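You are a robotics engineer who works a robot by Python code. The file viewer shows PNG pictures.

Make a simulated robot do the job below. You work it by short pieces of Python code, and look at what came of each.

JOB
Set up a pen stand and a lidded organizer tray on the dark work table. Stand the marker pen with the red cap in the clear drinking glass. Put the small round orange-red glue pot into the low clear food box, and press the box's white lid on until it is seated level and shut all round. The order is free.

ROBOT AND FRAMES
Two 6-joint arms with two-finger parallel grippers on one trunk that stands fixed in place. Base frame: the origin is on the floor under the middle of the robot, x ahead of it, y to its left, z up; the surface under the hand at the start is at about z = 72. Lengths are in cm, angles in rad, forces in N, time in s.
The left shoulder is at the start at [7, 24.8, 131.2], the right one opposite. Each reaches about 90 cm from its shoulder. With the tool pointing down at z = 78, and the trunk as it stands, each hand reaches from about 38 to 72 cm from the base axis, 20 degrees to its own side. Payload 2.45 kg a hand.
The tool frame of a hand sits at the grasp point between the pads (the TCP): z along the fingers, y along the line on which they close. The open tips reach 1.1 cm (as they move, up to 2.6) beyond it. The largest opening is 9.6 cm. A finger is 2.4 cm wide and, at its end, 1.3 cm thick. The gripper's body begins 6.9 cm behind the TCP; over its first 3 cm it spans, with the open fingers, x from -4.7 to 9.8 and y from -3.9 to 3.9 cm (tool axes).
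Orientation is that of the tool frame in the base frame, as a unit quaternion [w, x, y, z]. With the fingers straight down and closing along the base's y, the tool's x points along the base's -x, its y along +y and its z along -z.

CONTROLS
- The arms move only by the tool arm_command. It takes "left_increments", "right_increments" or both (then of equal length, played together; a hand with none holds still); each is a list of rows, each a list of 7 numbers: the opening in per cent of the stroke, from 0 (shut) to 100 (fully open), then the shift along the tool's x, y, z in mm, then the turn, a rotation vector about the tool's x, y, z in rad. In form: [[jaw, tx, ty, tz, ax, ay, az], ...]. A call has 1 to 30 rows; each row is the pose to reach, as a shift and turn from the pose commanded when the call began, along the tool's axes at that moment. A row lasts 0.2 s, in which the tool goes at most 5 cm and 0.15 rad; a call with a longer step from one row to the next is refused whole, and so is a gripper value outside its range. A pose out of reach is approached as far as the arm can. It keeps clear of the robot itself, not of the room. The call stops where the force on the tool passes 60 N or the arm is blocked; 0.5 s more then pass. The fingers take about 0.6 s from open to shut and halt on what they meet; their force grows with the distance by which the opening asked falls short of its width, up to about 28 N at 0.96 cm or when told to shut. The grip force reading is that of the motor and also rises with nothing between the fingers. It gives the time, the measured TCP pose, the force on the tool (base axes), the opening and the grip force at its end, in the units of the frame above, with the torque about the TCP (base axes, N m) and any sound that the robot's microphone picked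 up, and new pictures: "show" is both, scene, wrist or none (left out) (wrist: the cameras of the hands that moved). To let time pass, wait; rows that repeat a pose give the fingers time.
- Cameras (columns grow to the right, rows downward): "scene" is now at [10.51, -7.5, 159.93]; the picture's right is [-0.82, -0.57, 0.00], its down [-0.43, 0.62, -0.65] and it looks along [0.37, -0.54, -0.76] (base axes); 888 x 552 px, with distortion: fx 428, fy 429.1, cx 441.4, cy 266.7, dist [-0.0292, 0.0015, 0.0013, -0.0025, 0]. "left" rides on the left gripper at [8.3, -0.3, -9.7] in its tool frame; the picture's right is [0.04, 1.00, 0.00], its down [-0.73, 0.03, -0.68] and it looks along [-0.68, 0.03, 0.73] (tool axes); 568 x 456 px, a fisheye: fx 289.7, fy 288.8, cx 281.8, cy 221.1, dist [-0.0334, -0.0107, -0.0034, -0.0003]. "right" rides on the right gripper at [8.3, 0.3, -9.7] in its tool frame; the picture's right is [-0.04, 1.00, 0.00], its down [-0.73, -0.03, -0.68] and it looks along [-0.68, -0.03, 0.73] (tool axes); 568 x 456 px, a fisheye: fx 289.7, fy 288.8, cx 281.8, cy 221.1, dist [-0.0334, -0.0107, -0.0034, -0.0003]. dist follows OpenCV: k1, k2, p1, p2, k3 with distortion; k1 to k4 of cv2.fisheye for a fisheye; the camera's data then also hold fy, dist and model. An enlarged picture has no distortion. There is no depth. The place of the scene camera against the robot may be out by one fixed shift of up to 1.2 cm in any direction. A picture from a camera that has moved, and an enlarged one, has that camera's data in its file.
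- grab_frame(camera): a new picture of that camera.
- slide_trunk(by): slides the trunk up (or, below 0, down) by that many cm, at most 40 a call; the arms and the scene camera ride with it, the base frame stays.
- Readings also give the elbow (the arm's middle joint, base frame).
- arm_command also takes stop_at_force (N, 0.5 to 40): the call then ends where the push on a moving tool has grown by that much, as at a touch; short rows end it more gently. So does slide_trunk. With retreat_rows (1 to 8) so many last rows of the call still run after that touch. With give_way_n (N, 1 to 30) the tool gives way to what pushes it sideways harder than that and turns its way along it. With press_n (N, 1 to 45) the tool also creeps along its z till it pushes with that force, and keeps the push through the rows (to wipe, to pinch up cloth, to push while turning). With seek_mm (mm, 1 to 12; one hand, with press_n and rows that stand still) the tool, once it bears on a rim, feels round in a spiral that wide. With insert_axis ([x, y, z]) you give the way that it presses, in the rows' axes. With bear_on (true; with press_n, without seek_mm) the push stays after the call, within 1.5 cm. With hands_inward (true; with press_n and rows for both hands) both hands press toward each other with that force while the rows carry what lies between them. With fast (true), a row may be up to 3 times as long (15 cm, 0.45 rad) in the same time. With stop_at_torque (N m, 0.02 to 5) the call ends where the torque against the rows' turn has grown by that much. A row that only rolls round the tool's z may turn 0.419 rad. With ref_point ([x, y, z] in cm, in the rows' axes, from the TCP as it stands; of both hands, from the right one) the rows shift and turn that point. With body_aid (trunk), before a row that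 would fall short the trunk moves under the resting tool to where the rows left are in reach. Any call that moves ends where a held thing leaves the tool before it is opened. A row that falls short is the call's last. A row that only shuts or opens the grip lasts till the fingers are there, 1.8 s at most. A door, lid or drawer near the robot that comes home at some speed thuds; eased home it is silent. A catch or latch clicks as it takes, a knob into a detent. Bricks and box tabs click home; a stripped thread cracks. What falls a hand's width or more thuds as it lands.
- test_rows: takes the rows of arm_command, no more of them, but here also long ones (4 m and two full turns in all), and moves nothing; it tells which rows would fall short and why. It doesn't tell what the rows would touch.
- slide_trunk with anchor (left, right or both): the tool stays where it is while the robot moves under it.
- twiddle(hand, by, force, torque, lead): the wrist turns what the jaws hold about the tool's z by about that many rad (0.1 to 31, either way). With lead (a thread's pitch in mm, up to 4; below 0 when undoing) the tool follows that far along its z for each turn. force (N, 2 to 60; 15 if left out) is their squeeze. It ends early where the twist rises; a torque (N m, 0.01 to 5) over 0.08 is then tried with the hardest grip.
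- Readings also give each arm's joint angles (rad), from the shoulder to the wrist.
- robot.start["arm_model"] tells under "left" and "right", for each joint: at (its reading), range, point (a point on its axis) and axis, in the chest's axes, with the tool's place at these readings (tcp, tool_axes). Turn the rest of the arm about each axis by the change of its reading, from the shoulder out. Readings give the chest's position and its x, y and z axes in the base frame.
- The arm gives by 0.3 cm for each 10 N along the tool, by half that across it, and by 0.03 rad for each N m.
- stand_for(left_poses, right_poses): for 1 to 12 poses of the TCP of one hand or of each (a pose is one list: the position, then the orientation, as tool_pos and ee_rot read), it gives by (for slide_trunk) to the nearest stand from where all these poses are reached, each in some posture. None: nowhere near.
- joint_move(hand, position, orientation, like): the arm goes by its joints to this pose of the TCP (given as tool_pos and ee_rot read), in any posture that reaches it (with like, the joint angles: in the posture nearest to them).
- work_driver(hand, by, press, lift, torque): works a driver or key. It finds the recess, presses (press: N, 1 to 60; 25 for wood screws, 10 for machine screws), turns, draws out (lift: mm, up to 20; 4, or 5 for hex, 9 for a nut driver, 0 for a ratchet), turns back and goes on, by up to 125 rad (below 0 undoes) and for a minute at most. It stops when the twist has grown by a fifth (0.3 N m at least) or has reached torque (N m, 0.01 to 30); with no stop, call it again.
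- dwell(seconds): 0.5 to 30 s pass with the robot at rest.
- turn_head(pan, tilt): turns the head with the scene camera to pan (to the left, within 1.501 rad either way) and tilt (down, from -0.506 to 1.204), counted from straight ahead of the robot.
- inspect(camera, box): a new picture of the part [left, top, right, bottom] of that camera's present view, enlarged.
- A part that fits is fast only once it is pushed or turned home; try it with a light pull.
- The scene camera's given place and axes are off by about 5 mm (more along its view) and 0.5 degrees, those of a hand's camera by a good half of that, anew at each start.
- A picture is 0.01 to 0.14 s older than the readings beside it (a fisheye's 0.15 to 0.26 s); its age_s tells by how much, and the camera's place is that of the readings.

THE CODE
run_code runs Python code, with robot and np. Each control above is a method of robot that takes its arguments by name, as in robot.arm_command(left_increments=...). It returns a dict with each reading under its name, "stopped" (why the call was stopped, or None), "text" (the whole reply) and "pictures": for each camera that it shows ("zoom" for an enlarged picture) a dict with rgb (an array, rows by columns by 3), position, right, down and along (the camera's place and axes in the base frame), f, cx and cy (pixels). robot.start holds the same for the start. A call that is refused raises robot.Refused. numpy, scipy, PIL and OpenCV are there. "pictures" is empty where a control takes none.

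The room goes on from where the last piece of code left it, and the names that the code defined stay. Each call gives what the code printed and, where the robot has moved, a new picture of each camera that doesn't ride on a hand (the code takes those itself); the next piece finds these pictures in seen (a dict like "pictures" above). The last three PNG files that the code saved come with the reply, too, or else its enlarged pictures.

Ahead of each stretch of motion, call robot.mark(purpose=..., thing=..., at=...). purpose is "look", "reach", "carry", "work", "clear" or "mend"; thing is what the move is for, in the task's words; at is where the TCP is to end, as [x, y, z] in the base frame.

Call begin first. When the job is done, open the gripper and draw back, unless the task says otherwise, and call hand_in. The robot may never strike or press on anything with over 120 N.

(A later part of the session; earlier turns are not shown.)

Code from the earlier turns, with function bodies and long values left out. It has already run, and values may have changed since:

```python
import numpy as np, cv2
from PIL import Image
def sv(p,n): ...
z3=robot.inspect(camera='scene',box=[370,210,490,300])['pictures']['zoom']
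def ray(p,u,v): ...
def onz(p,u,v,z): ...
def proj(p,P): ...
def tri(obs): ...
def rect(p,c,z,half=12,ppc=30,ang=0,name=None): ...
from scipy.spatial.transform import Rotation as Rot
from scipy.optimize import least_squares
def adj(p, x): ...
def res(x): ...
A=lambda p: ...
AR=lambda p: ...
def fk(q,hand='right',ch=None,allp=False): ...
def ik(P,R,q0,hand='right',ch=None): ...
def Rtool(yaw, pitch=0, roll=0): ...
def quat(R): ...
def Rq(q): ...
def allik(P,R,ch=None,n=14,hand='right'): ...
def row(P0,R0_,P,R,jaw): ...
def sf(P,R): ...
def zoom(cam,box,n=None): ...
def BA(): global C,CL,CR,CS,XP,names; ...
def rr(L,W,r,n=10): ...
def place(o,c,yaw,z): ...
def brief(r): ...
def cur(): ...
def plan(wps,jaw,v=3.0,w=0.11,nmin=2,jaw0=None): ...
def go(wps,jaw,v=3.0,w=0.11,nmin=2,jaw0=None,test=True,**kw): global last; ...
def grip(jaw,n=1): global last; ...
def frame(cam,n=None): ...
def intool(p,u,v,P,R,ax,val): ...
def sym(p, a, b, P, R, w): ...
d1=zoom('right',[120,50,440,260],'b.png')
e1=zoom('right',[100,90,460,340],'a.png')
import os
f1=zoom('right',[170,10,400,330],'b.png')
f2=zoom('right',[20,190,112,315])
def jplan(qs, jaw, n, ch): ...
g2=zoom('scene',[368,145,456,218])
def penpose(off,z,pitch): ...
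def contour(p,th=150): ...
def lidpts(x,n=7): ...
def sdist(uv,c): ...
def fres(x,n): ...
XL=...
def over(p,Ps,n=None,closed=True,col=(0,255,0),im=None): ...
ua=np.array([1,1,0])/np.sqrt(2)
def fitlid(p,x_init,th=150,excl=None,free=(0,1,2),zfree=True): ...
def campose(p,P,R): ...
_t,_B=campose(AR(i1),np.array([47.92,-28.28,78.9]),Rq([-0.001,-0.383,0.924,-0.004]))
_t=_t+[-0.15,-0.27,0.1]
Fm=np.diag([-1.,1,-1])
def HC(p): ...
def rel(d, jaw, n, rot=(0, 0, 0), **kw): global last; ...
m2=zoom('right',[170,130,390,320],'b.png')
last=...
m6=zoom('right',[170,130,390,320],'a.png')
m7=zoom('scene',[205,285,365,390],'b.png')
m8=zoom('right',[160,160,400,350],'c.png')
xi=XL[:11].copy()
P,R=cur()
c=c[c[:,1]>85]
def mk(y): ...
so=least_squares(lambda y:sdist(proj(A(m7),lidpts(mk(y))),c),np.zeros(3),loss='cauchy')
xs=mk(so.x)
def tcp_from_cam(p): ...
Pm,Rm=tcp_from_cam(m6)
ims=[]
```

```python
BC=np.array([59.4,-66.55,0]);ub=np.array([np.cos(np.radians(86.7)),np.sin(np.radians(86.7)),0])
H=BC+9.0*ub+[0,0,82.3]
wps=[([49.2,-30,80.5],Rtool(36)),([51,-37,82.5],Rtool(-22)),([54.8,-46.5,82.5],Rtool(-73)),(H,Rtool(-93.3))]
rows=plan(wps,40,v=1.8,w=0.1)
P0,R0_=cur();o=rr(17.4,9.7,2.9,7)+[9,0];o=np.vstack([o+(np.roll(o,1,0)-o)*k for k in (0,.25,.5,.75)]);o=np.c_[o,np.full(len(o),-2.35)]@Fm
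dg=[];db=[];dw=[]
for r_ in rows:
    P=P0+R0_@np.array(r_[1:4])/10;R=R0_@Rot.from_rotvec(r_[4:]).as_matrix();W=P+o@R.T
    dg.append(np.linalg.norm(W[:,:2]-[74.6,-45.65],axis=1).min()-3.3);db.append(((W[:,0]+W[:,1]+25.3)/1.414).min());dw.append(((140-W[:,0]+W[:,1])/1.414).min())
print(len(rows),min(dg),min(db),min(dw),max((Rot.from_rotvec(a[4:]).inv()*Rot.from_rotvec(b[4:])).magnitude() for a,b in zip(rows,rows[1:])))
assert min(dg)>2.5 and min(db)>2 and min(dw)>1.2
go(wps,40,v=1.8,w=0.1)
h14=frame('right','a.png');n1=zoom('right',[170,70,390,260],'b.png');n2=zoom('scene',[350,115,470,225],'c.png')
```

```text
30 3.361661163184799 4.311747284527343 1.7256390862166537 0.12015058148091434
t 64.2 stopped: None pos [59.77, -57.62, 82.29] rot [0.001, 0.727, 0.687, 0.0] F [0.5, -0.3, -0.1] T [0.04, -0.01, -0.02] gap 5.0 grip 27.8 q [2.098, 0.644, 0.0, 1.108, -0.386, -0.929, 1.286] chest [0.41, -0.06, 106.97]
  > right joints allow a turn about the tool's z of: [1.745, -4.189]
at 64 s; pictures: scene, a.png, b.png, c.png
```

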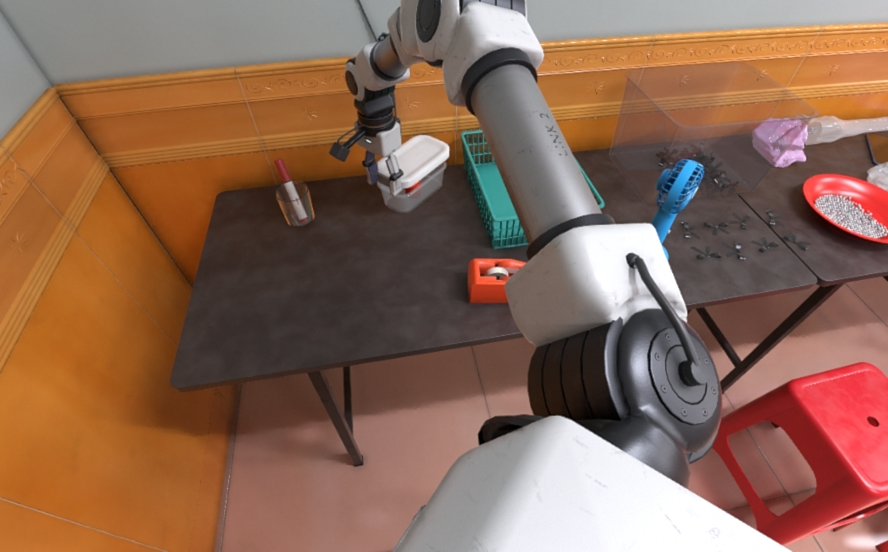

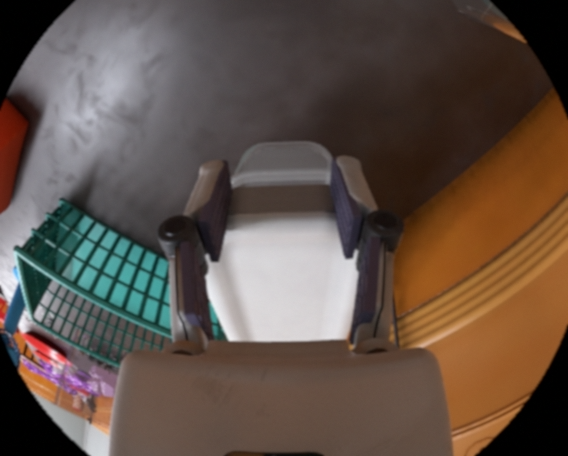

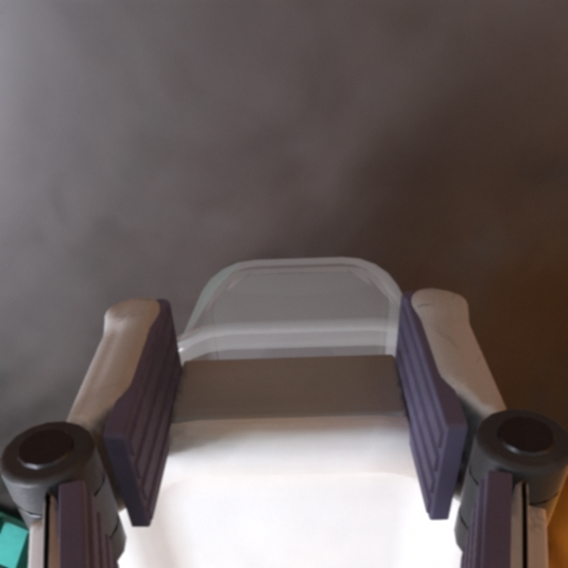

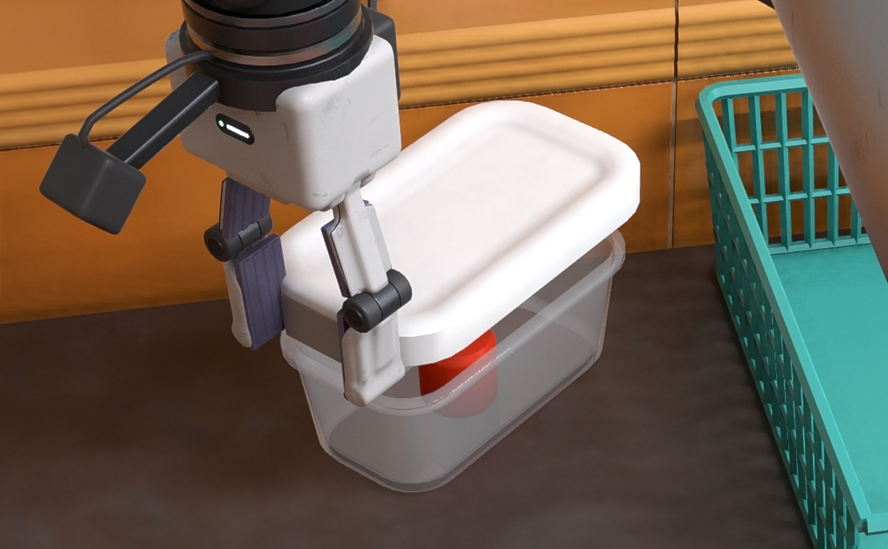

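```python
n3=zoom('right',[222,115,342,225],'c.png')
Pm,Rm=tcp_from_cam(n3);print(Pm,np.degrees(np.arctan2(-Rm[1,0],-Rm[0,0])),np.round(Rm[:,2],4).tolist())
ims=[]
for z in (-4.2,-10.3):
    rect(HC(n3),[2,0],z,ang=np.radians(90),name='t.png',half=5,ppc=80);ims.append(np.array(Image.open('t.png'))[200:560])
os.remove('t.png');Image.fromarray(np.vstack(ims)).save('a.png')
n4=zoom('scene',[362,128,458,218])
xi=XL[:11].copy();xi[:2]=(Pm-9.0*Rm[:,0])[:2];xi[2]=np.arctan2(-Rm[1,0],-Rm[0,0]);xi[6:8]=Pm[2]+np.array([-1.5,0.0])
print('lid centre',xi[:2])
im=over(A(n4),lidpts(xi).reshape(3,-1,3)[:2]);over(A(n4),[place(rr(16.2,9.0,2.55),BC,np.radians(86.7),z) for z in (78.1,77.6)],'b.png',col=(0,0,255),im=im);
```

```text
[ 60.1  -57.56  82.26] -93.23597581433059 [0.0029, -0.0019, -1.0]
lid centre [ 59.59 -66.55]
at 64 s; pictures: c.png, a.png, b.png
```

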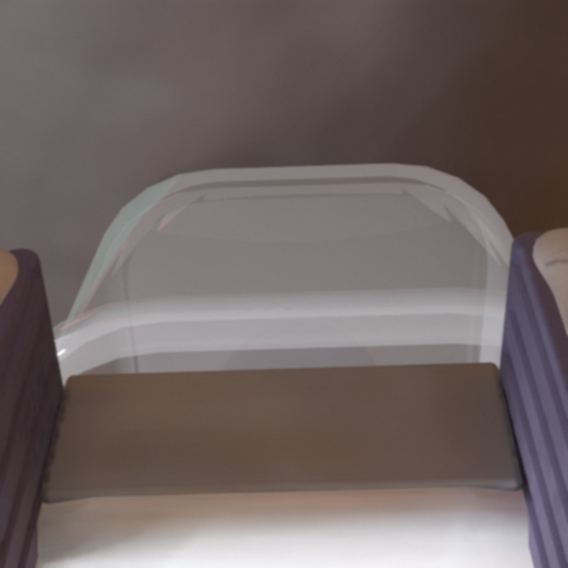

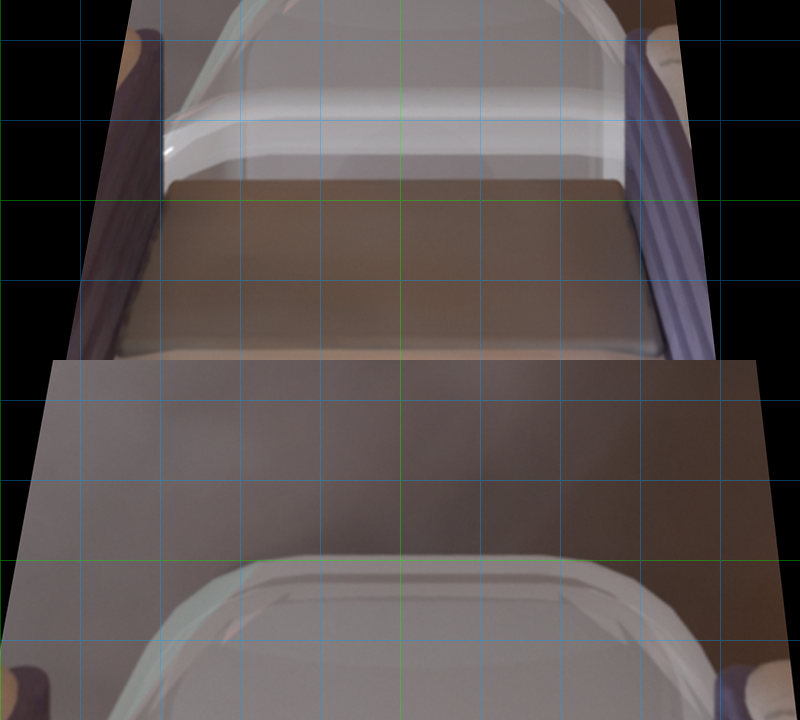

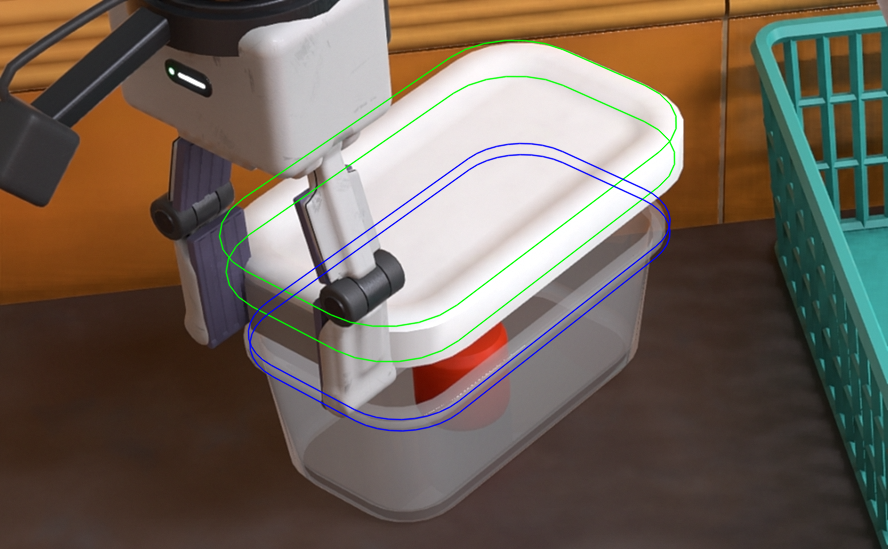

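```python
c=contour(A(n4),200);c=c[(c[:,0]>402)];c=c[np.abs(sdist(proj(A(n4),lidpts(xi)),c))<16]
so=least_squares(lambda y:sdist(proj(A(n4),lidpts(mk(y))),c),np.zeros(3),loss='cauchy');xs=mk(so.x);print(xs[:2],np.degrees(xs[2]),so.cost/len(c))
rel([0.05,0.27,-2.3],40,6,stop_at_force=2.5)
o1=zoom('right',[222,125,342,235],'a.png');o2=zoom('scene',[362,128,458,218],'b.png')
Pm,Rm=tcp_from_cam(o1);print(Pm,np.degrees(np.arctan2(-Rm[1,0],-Rm[0,0])),np.round(Rm[:,2],4).tolist())
rect(HC(o1),[2,0],71.96-Pm[2],ang=np.radians(90),name='c.png',half=5,ppc=80);
```

```text
[ 59.2  -66.44] -93.14649218422029 0.2884836814713509
t 65.9 stopped: stopped in row 6 (right hand): the force on the tool changed by as much as was asked; the commanded pose now lies on the row's line, as far along as the tool got pos [59.94, -57.62, 80.7] rot [0.001, 0.727, 0.687, 0.0] F [0.0, 0.3, 0.1] T [0.0, -0.01, 0.01] gap 5.0 grip 27.2 q [2.059, 0.639, 0.0, 1.091, -0.361, -0.909, 1.272] chest [0.41, -0.05, 106.96]
  > right joints allow a turn about the tool's z of: [1.745, -4.189]
  > stopped in row 6 (right hand): the force on the tool changed by as much as was asked; the commanded pose now lies on the row's line, as far along as the tool got
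[ 60.18 -57.51  80.79] -93.15512836845765 [0.0031, -0.0028, -1.0]
at 66 s; pictures: scene, a.png, b.png, c.png
```

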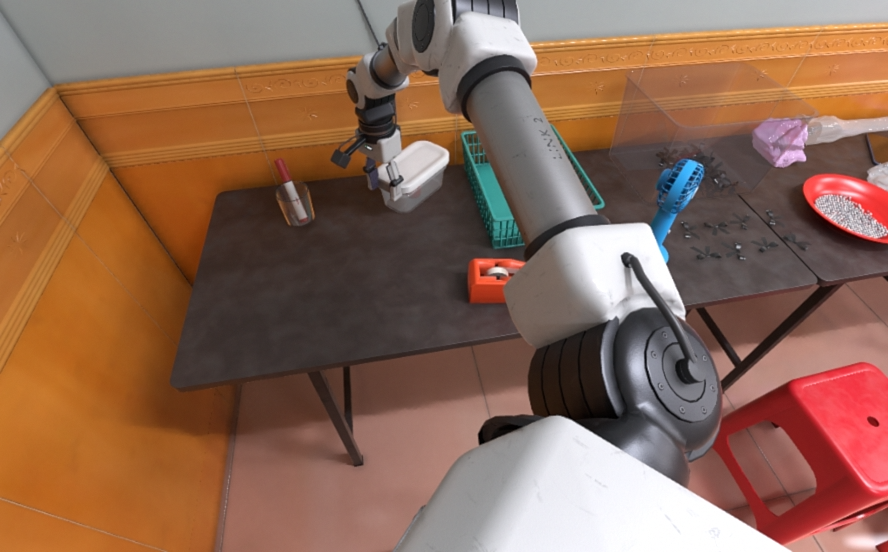

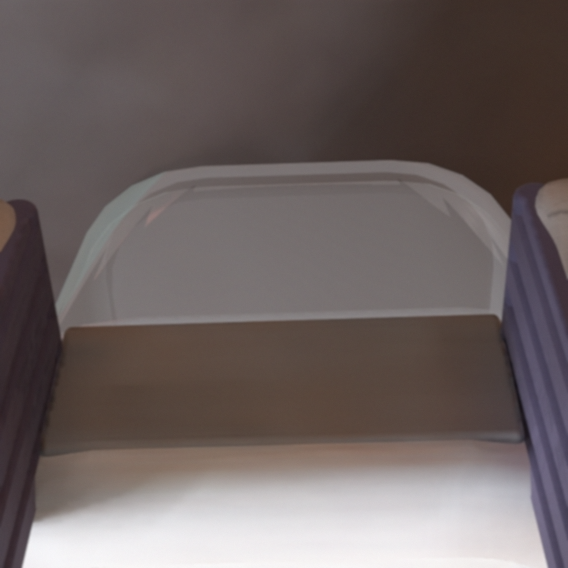

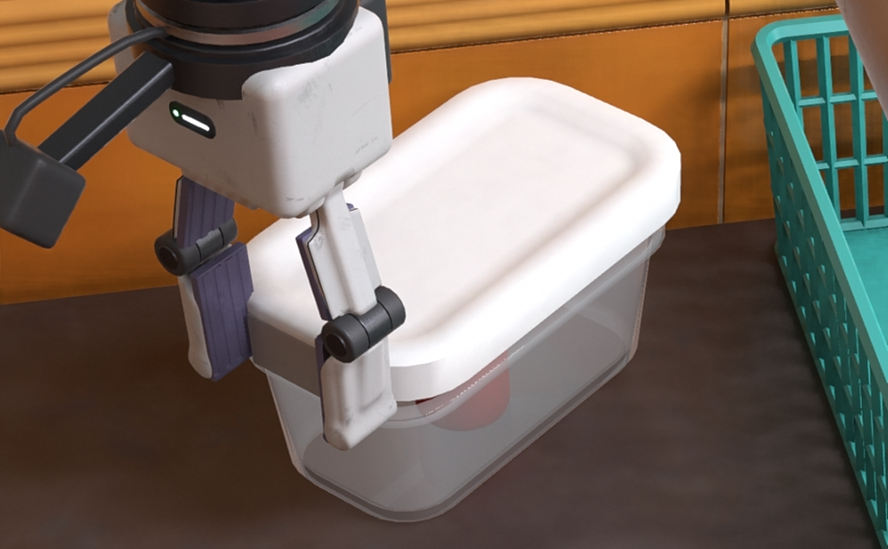

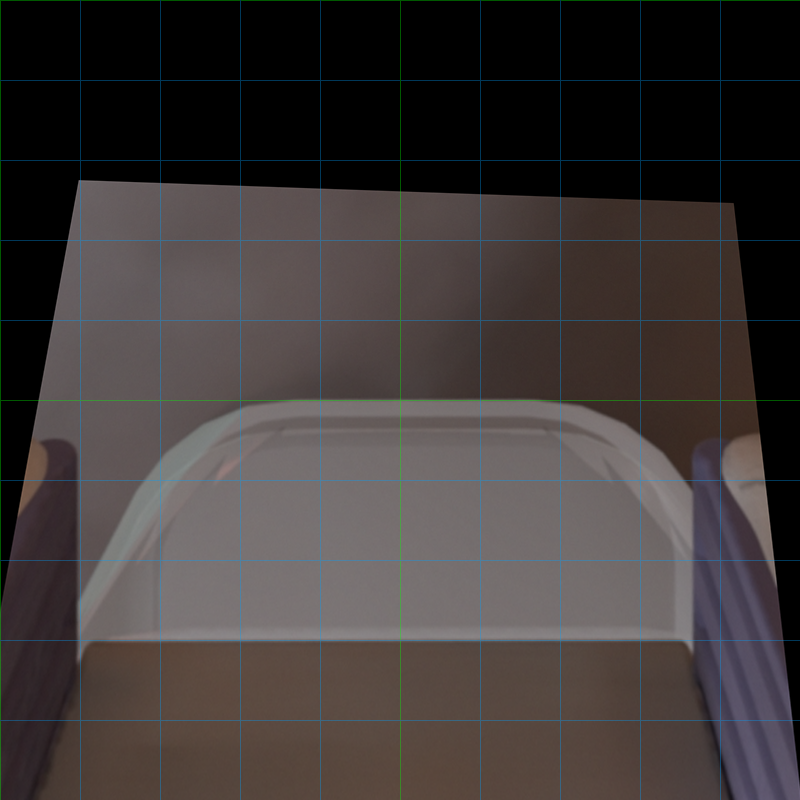

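```python
last=robot.arm_command(right_increments=[[40,0,1.7,0.5,0,0,0],[40,0,1.7,2,0,0,0],[40,0,1.7,3,0,0,0]]);brief(last)
o3=zoom('right',[222,125,342,235],'a.png');o4=zoom('scene',[362,150,422,205],'b.png')
Pm,Rm=tcp_from_cam(o3);print(Pm,np.degrees(np.arctan2(-Rm[1,0],-Rm[0,0])),np.round(Rm[:,2],4).tolist())
rect(HC(o3),[2,0],71.96-Pm[2],ang=np.radians(90),name='c.png',half=5,ppc=80);
```

```text
t 66.6 stopped: None pos [60.36, -57.86, 80.79] rot [0.001, 0.728, 0.686, -0.001] F [-1.4, 0.1, 6.6] T [-0.03, 0.18, -0.05] gap 5.0 grip 27.1 q [2.042, 0.632, 0.0, 1.065, -0.346, -0.922, 1.264] chest [0.43, 0.07, 106.97]
  > right joints allow a turn about the tool's z of: [1.745, -4.189]
[ 60.26 -57.62  80.65] -93.2847424776957 [-0.0009, -0.0033, -1.0]
at 67 s; pictures: scene, a.png, b.png, c.png
```

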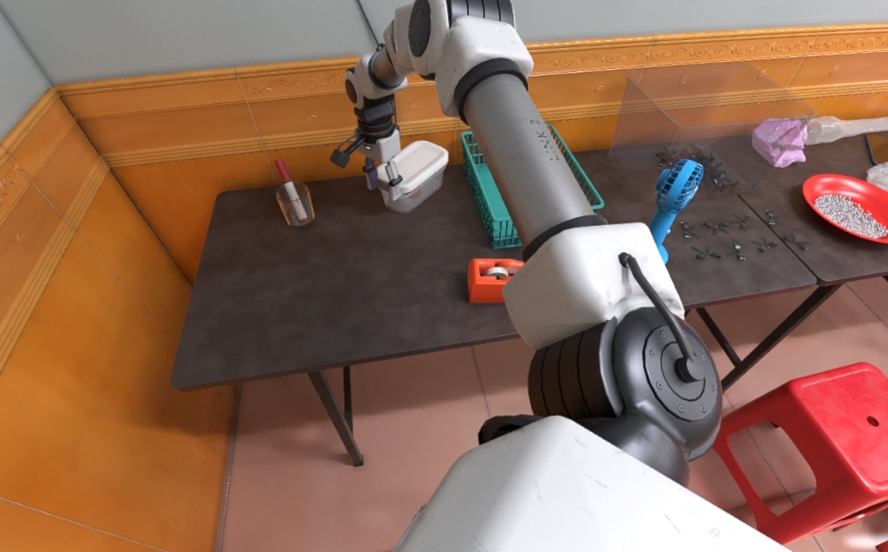

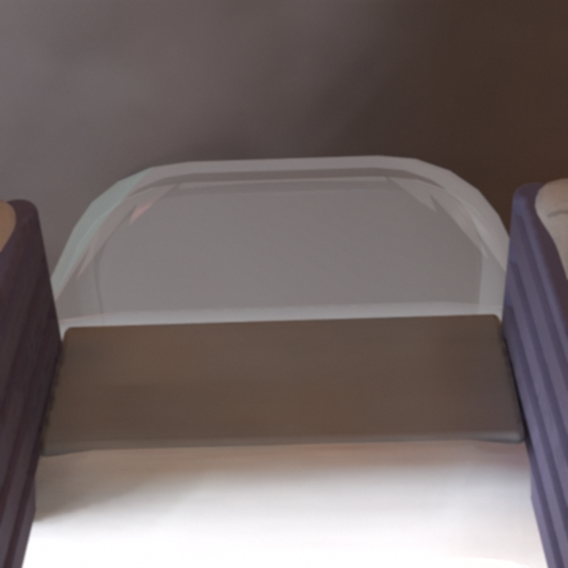

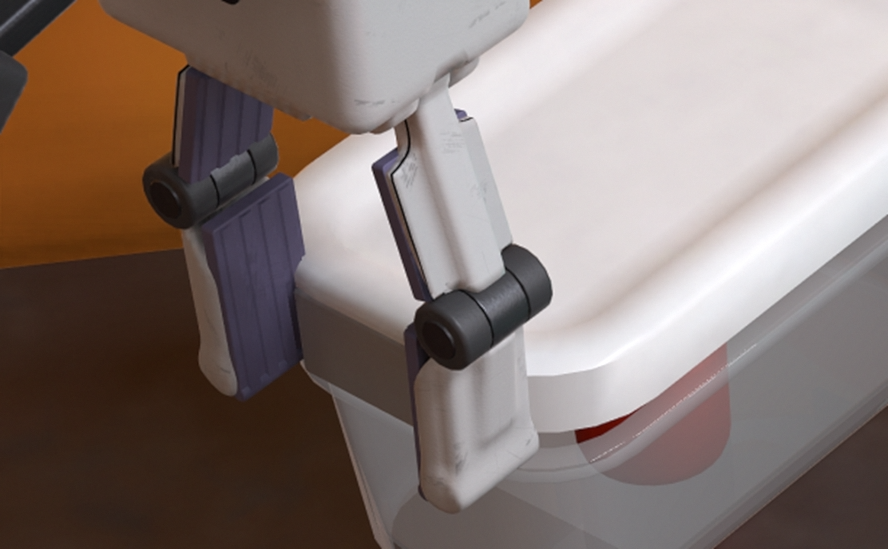

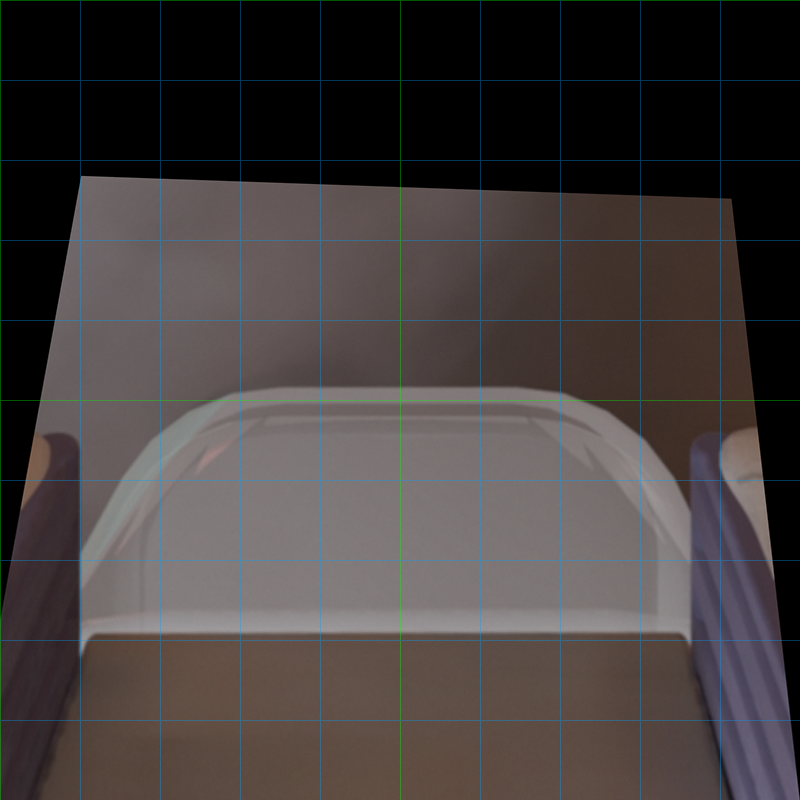

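```python
rows=[[40,0,0,-1.5,0,0,0],[40,0,0,-3,0,0.005,0]]+[[40,0,0,-3,0,float(a),0] for a in np.linspace(0.018,0.095,8)]
last=robot.arm_command(right_increments=rows,ref_point=[-1,0,2.4],stop_at_torque=0.15);brief(last)
o5=zoom('right',[222,125,342,235],'a.png');o6=zoom('scene',[362,128,458,218],'b.png')
Pm,Rm=tcp_from_cam(o5);print(Pm,np.degrees(np.arctan2(-Rm[1,0],-Rm[0,0])),np.round(Rm[:,2],4).tolist())
```

```text
t 69.2 stopped: stopped in row 10 (right hand): the torque grew by the amount asked; the commanded pose is now the measured one pos [60.41, -57.94, 80.77] rot [-0.029, 0.726, 0.686, 0.027] F [0.8, 0.1, -0.6] T [-0.02, -0.01, 0.03] gap 5.0 grip 27.5 q [2.016, 0.649, 0.0, 0.993, -0.232, -0.993, 1.164] chest [0.4, -0.07, 107.02]
  > right joints allow a turn about the tool's z of: [1.745, -4.014]
  > stopped in row 10 (right hand): the torque grew by the amount asked; the commanded pose is now the measured one
[ 60.38 -57.79  80.87] -93.2288804914985 [0.0022, 0.0797, -0.9968]
at 69 s; pictures: scene, a.png, b.png
```

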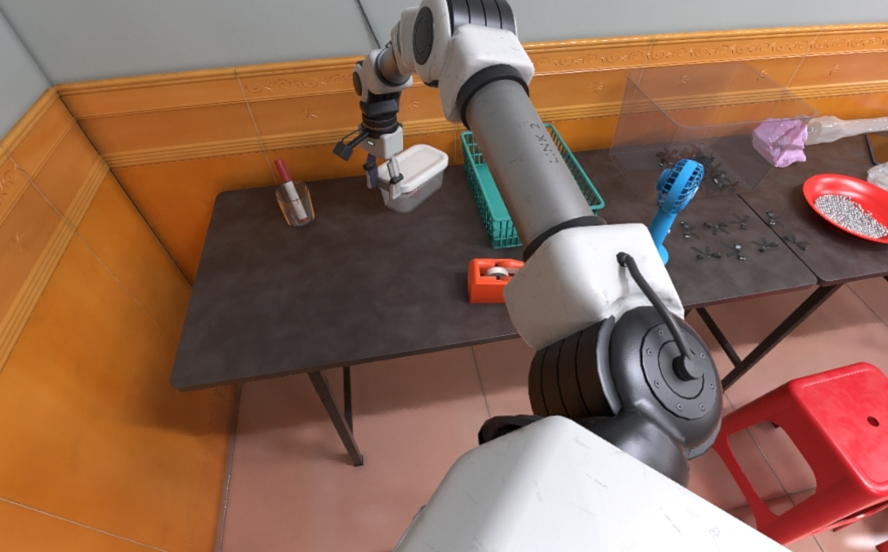

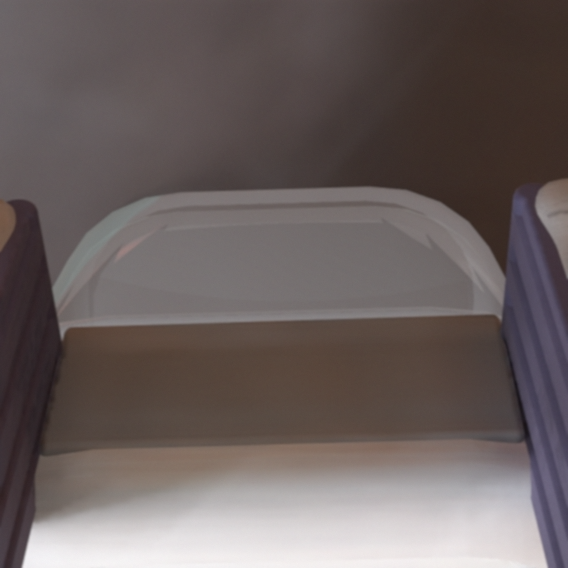

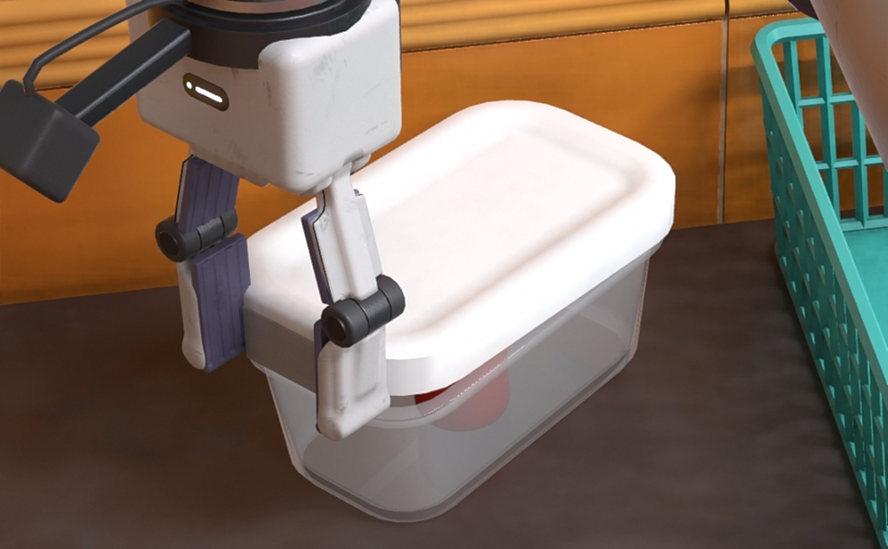

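```python
def lid3(Pm,Rm,dx=0,dy=0,dyaw=0,X=9.0):
    x=XL[:11].copy();x[:3]=[X+dx,dy,dyaw];x[6:8]=[-1.52,-0.02]
    return Pm+lidpts(x)@Fm@Rm.T
c=contour(A(o6),205);c=c[(c[:,0]>404)];c=c[np.abs(sdist(proj(A(o6),lid3(Pm,Rm)),c))<16]
so=least_squares(lambda y:sdist(proj(A(o6),lid3(Pm,Rm,*y)),c),np.zeros(3),loss='cauchy')
Lw=lid3(Pm,Rm,*so.x).reshape(3,-1,3);print('lid (scene) skirt centre',Lw[0].mean(0),np.degrees(so.x[2]),so.cost/len(c),' (hand)',lid3(Pm,Rm).reshape(3,-1,3)[0].mean(0))
# box rim silhouette in the head camera
rp=np.array([(183,287),(190,262),(210,243),(260,208),(360,134),(440,77),(470,59),(510,51),(550,55),(580,67),(640,95),(680,115),(697,132),(702,155),(697,175),(685,190),(186,305),(197,322)],float)
def rim(y): return np.vstack([place(rr(16.2+y[3],9.0+y[3],2.55+y[3]/2,7),y[:2],y[2],z) for z in (78.1,77.6)])
so=least_squares(lambda y:sdist(proj(A(g2),rim(y)),rp),[59.4,-66.55,np.radians(86.7),0]);print('rim (scene)',so.x[:2],np.degrees(so.x[2]),so.x[3],np.abs(so.fun).max());BS=so.x
print('box base edge (hand)',[ (onz(AR(o5),*a,71.96)+onz(AR(o5),*b,71.96))/2 for a,b in [((190,191),(370,186))]],[(onz(AR(o3),*a,71.96)+onz(AR(o3),*b,71.96))/2 for a,b in [((190,161),(380,155))]],BC+7.1*ub)
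```

```text
lid (scene) skirt centre [ 59.65 -66.57  78.65] 0.1301046668028232 0.17572690645078168  (hand) [ 59.88 -66.62  78.64]
rim (scene) [ 59.5  -66.37] 86.69149134529141 -0.06981175674554892 2.2148968323494884
box base edge (hand) [array([ 60.18, -59.48,  71.96])] [array([ 60.17, -59.49,  71.96])] [ 59.81 -59.46   0.  ]
at 69 s; pictures: none, as the robot has not moved
```

```python
last=robot.arm_command(right_increments=[[40,0.3,-0.9,1.3,0,0,0],[50,0.3,-0.9,1.5,0,0,0],[60,0.3,-0.9,1.5,0,0,0],[68,0.3,-0.9,1.5,0,0,0]]);brief(last)
o7=zoom('right',[200,115,365,265],'a.png');o8=zoom('scene',[362,128,458,218],'b.png')
```

```text
t 70.3 stopped: None pos [60.25, -57.96, 80.63] rot [-0.026, 0.726, 0.686, 0.027] F [-0.3, 0.0, -0.2] T [-0.06, -0.02, 0.03] gap 6.56 grip 0.1 q [2.018, 0.651, 0.0, 1.004, -0.239, -0.981, 1.168] chest [0.4, -0.08, 107.02]
  > right joints allow a turn about the tool's z of: [1.745, -4.014]
at 70 s; pictures: scene, a.png, b.png
```

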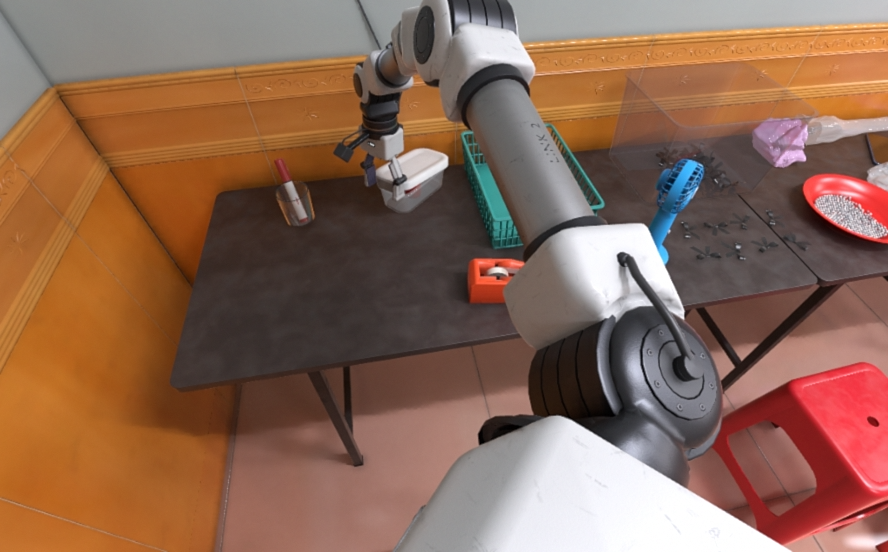

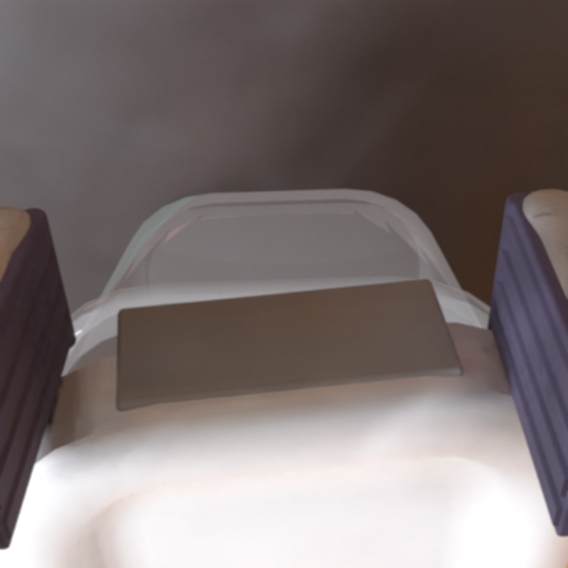

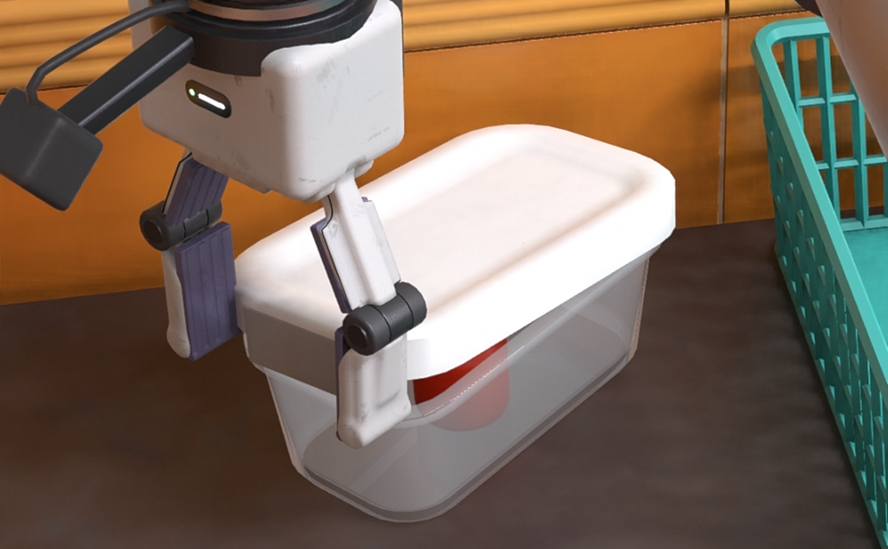

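```python
last=robot.dwell(seconds=0.5);brief(last)
o9=zoom('right',[200,115,365,265],'a.png');o10=zoom('scene',[362,128,458,218],'b.png');o11=zoom('right',[150,120,410,350],'c.png')
```

```text
t 70.8 stopped: None pos [60.25, -57.96, 80.62] rot [-0.026, 0.726, 0.686, 0.027] F [0.2, -1.1, 0.7] T [-0.04, 0.01, -0.04] gap 6.56 grip 0.0 q [2.018, 0.651, 0.0, 1.004, -0.239, -0.981, 1.168] chest [0.41, -0.08, 107.02]
at 71 s; pictures: scene, a.png, b.png, c.png
```

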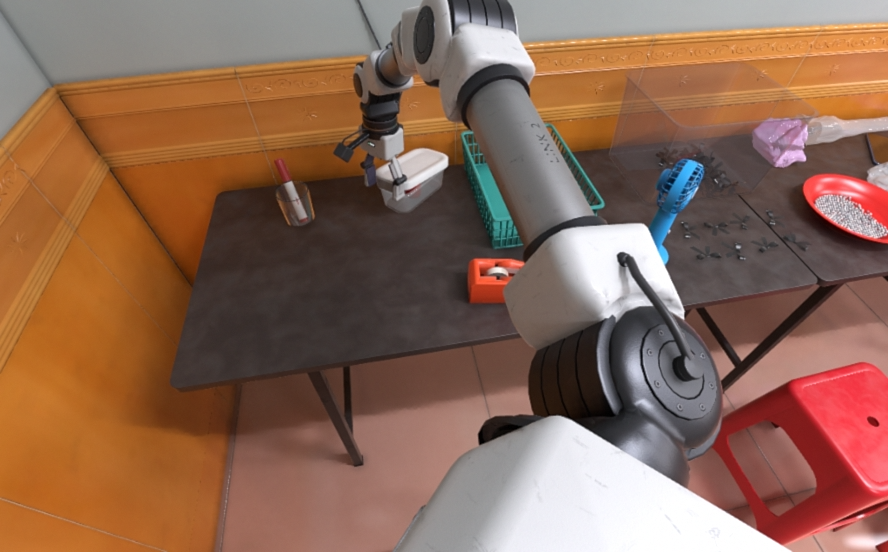

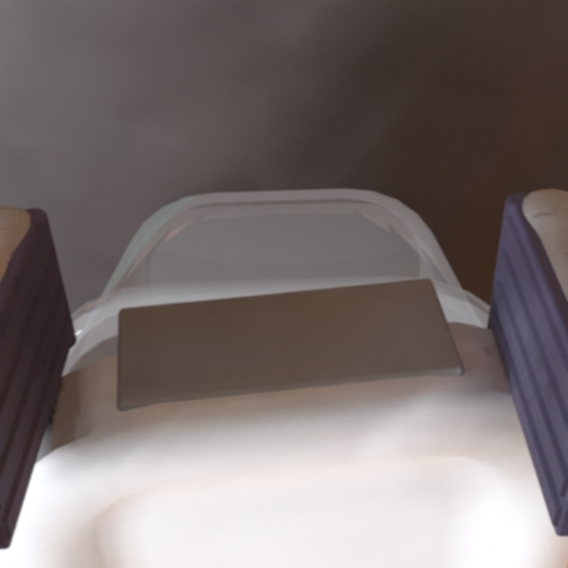

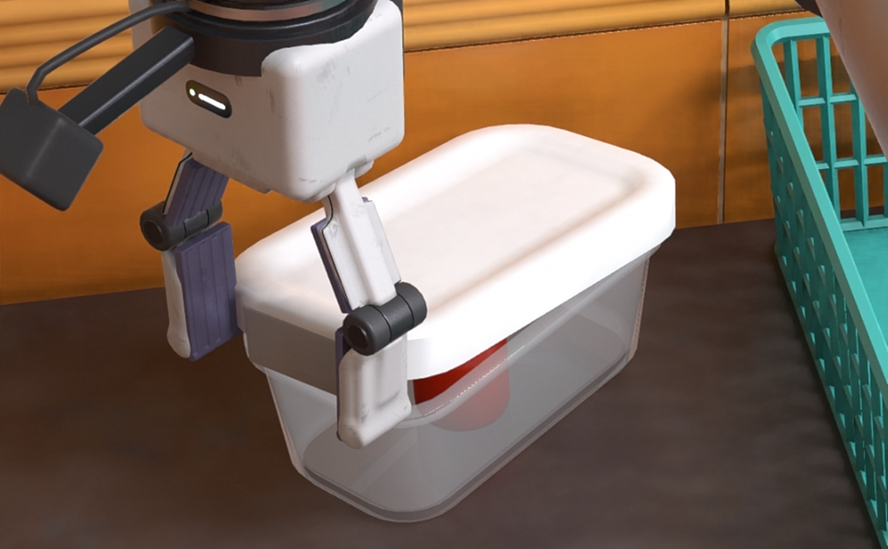

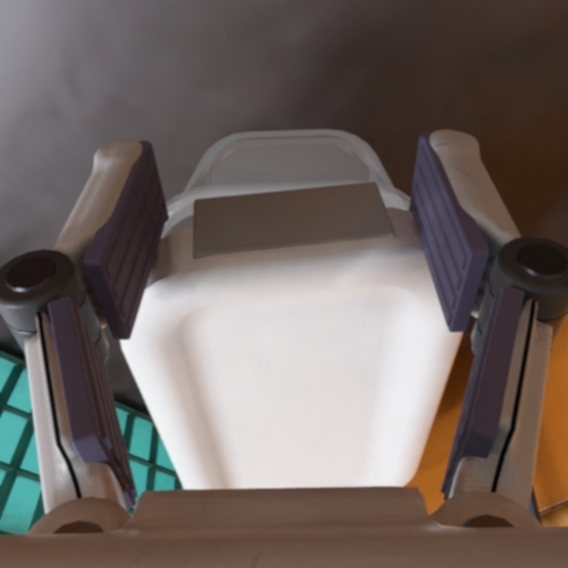

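```python
BH=np.array([59.77,-66.57,78.15]);RB=Rot.from_euler('z',-93.3,degrees=True).as_matrix()   # box frame as the hand camera sees it
offS=np.array([59.65-59.88,-66.57+66.62,0])
x=XL[:11].copy();x[:3]=0;x[6:8]=[0,1.5];LM=lidpts(x)
TAB=np.array([[0.46,-2.475,-2.35],[0.46,2.475,-2.35],[0.53,-2.475,-0.28],[0.53,2.475,-0.28]])+[-9.0,0,1.52]
def lw(y,M): return BH+(M@Rot.from_rotvec(y[3:]).as_matrix().T+y[:3])@RB.T
def fit6(ph,tab,ph2,edge,ps,y0,umin=430):
    c=contour(A(ps),205);c=c[c[:,0]>umin];c=c[np.abs(sdist(proj(A(ps),lw(y0,LM)+offS),c))<25]
    def f(y): return np.r_[(proj(AR(ph),lw(y,TAB))-np.array(tab)).ravel()/1.5,sdist(proj(AR(ph2),lw(y,LM)),np.array(edge,float))/1.5,sdist(proj(A(ps),lw(y,LM)+offS),c)/4]
    so=least_squares(f,y0,loss='soft_l1');y=so.x
    print('shift',y[:3],'rot deg',np.degrees(y[3:]),so.cost)
    Ry=Rot.from_rotvec(y[3:]).as_matrix()
    print('tab bottom',TAB[:2]@Ry.T+y[:3]);print('far tab bottom',(TAB[:2]*[-1,1,1])@Ry.T+y[:3])
    print('skirt',np.array([[-5.5,-4.83,0],[-5.5,4.83,0],[5.5,-4.83,0],[5.5,4.83,0],[8.43,-1.9,0],[8.43,1.9,0],[-8.43,-1.9,0],[-8.43,1.9,0]])@Ry.T+y[:3])
    return y
y=fit6(o9,[(119,309),(431,280),(117,410),(463,374)],o11,[(122,345),(182,488),(455,355),(418,468)],o10,np.array([0,0,0.2,-0.1,0.09,0]))
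over(A(o10),(lw(y,LM)+offS).reshape(3,-1,3)[:2],'a.png');
im=over(AR(o9),list(lw(y,LM).reshape(3,-1,3)[:2])+[lw(y,TAB[[0,1,3,2]])])
over(AR(o9),[place(rr(16.15,8.95,2.52,7),BH,np.radians(86.7),z) for z in (78.15,77.65)],'b.png',col=(0,0,255),im=im);
```

```text
shift [0.08 0.1  0.19] rot deg [-6.75  7.67 -0.07] 9.716942914734284
tab bottom [[-8.48 -2.38  0.8 ]
 [-8.51  2.53  0.22]]
far tab bottom [[ 8.45 -2.54 -1.47]
 [ 8.42  2.38 -2.06]]
skirt [[-5.34 -4.65  1.49]
 [-5.4   4.94  0.35]
 [ 5.56 -4.75  0.02]
 [ 5.5   4.84 -1.11]
 [ 8.45 -1.87 -0.71]
 [ 8.42  1.91 -1.16]
 [-8.26 -1.71  1.53]
 [-8.29  2.06  1.09]]
at 71 s; pictures: a.png, b.png
```

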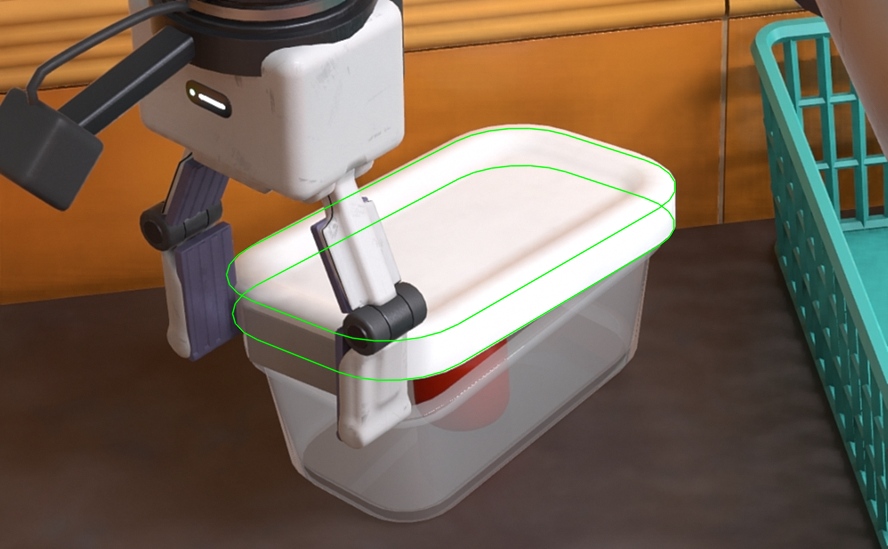

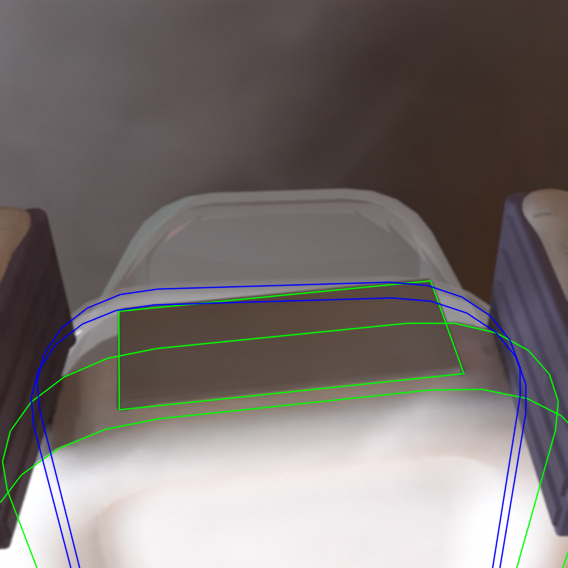

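```python
P,R=cur()
robot.mark(purpose='reach',thing='white lid',at=[59.85,-66.7,83.0])
wps=[(P+0.5*ub+[0,0,3.0],Rtool(-93.3,-2)),([60.1,-61,85.2],Rtool(-93.3)),([59.85,-66.7,84.0],Rtool(-93.3))]
rows=plan(wps,0,v=1.5)
for i,r_ in enumerate(rows): r_[0]=float(np.clip(68-(i-3)*12,0,68))
t=robot.test_rows(right_increments=rows)['text'];assert 'every row' in t,t
last=robot.arm_command(right_increments=rows);brief(last)
q1=zoom('right',[140,5,420,240],'a.png');q2=zoom('scene',[362,128,458,218],'b.png')
Pm,Rm=tcp_from_cam(q1);print(Pm)
rect(AR(q1),BH,80.0,ang=np.radians(86.7),name='c.png',half=10,ppc=40);
```

```text
t 73.9 stopped: None pos [59.77, -66.67, 84.01] rot [0.0, 0.727, 0.687, 0.003] F [0.9, -0.1, 0.3] T [0.0, 0.01, 0.03] gap 0.01 grip 20.1 q [1.923, 0.71, 0.0, 0.667, -0.239, -1.18, 1.037] chest [0.4, -0.1, 107.02]
  > right joints allow a turn about the tool's z of: [1.92, -4.014]
[ 59.95 -66.54  84.05]
at 74 s; pictures: scene, a.png, b.png, c.png
```

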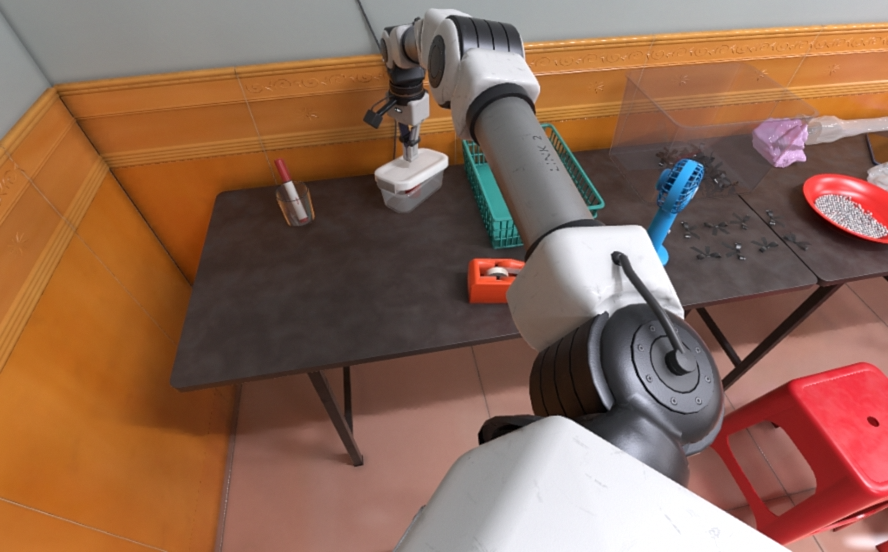

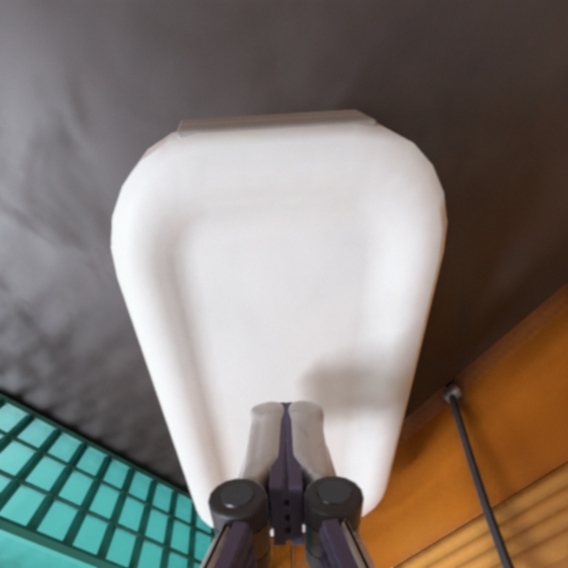

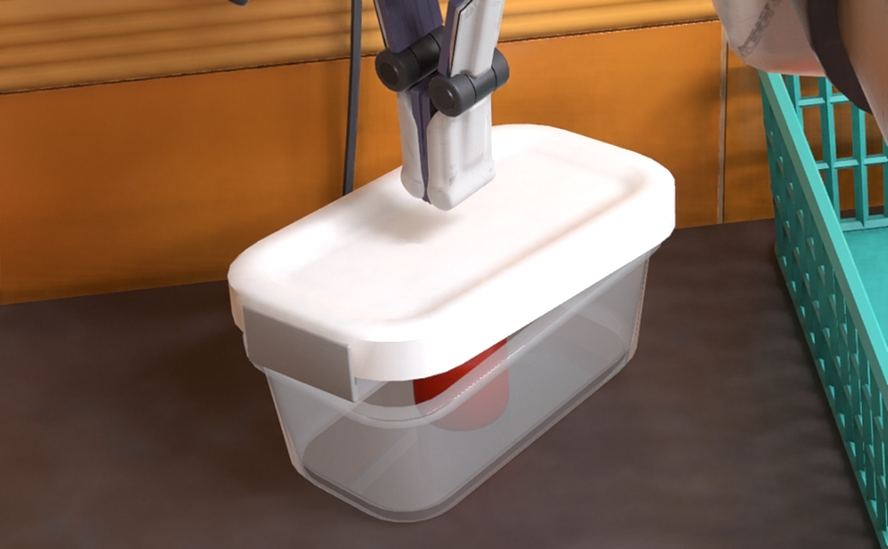

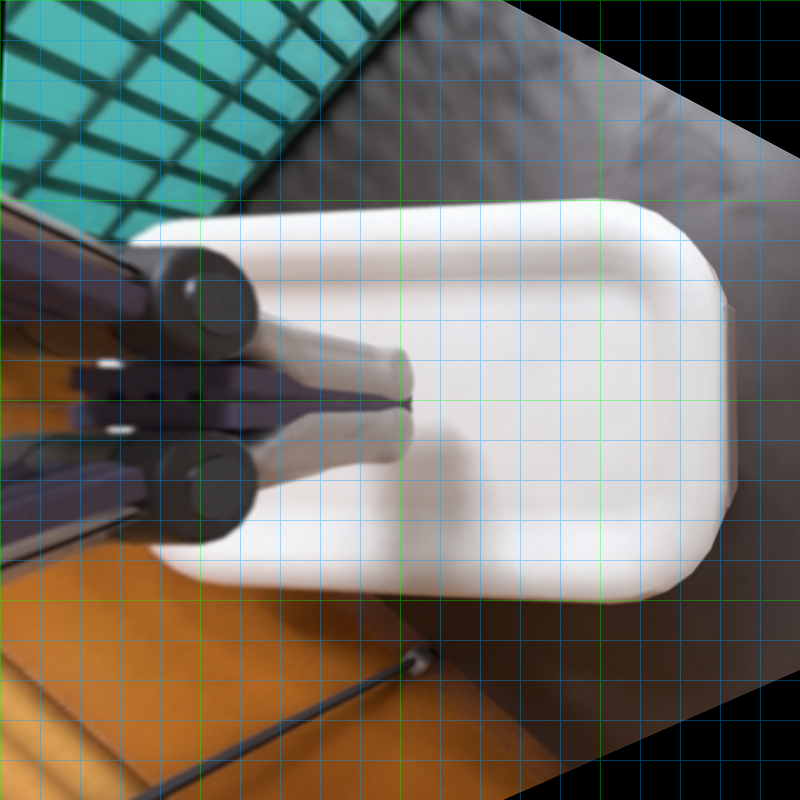

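```python
robot.mark(purpose='work',thing='white lid',at=[59.5,-66.3,81.0])
rel([0,0,-1.7],0,8,stop_at_force=2.5)
q3=zoom('scene',[362,128,458,218],'a.png')
rel([-0.35,-0.3,0],0,7,press_n=4)
q4=zoom('scene',[362,128,458,218],'b.png');q5=zoom('right',[140,5,420,240],'c.png')
print(tcp_from_cam(q5)[0])
```

```text
t 76.6 stopped: None pos [59.84, -66.55, 82.43] rot [0.0, 0.727, 0.687, 0.002] F [-0.3, 0.2, -0.5] T [0.01, 0.01, 0.0] gap 0.01 grip 19.8 q [1.897, 0.71, 0.0, 0.677, -0.225, -1.15, 1.033] chest [0.4, -0.1, 107.02]
  > right joints allow a turn about the tool's z of: [1.92, -4.014]
t 78.5 stopped: None pos [59.56, -66.25, 81.54] rot [0.0, 0.727, 0.687, 0.002] F [-0.4, -0.6, 1.0] T [0.02, 0.0, -0.01] gap 0.01 grip 20.4 q [1.908, 0.714, 0.0, 0.721, -0.236, -1.115, 1.045] chest [0.41, -0.1, 107.02]
  > right joints allow a turn about the tool's z of: [1.92, -4.014]
[ 59.84 -65.95  81.64]
at 79 s; pictures: scene, a.png, b.png, c.png
```

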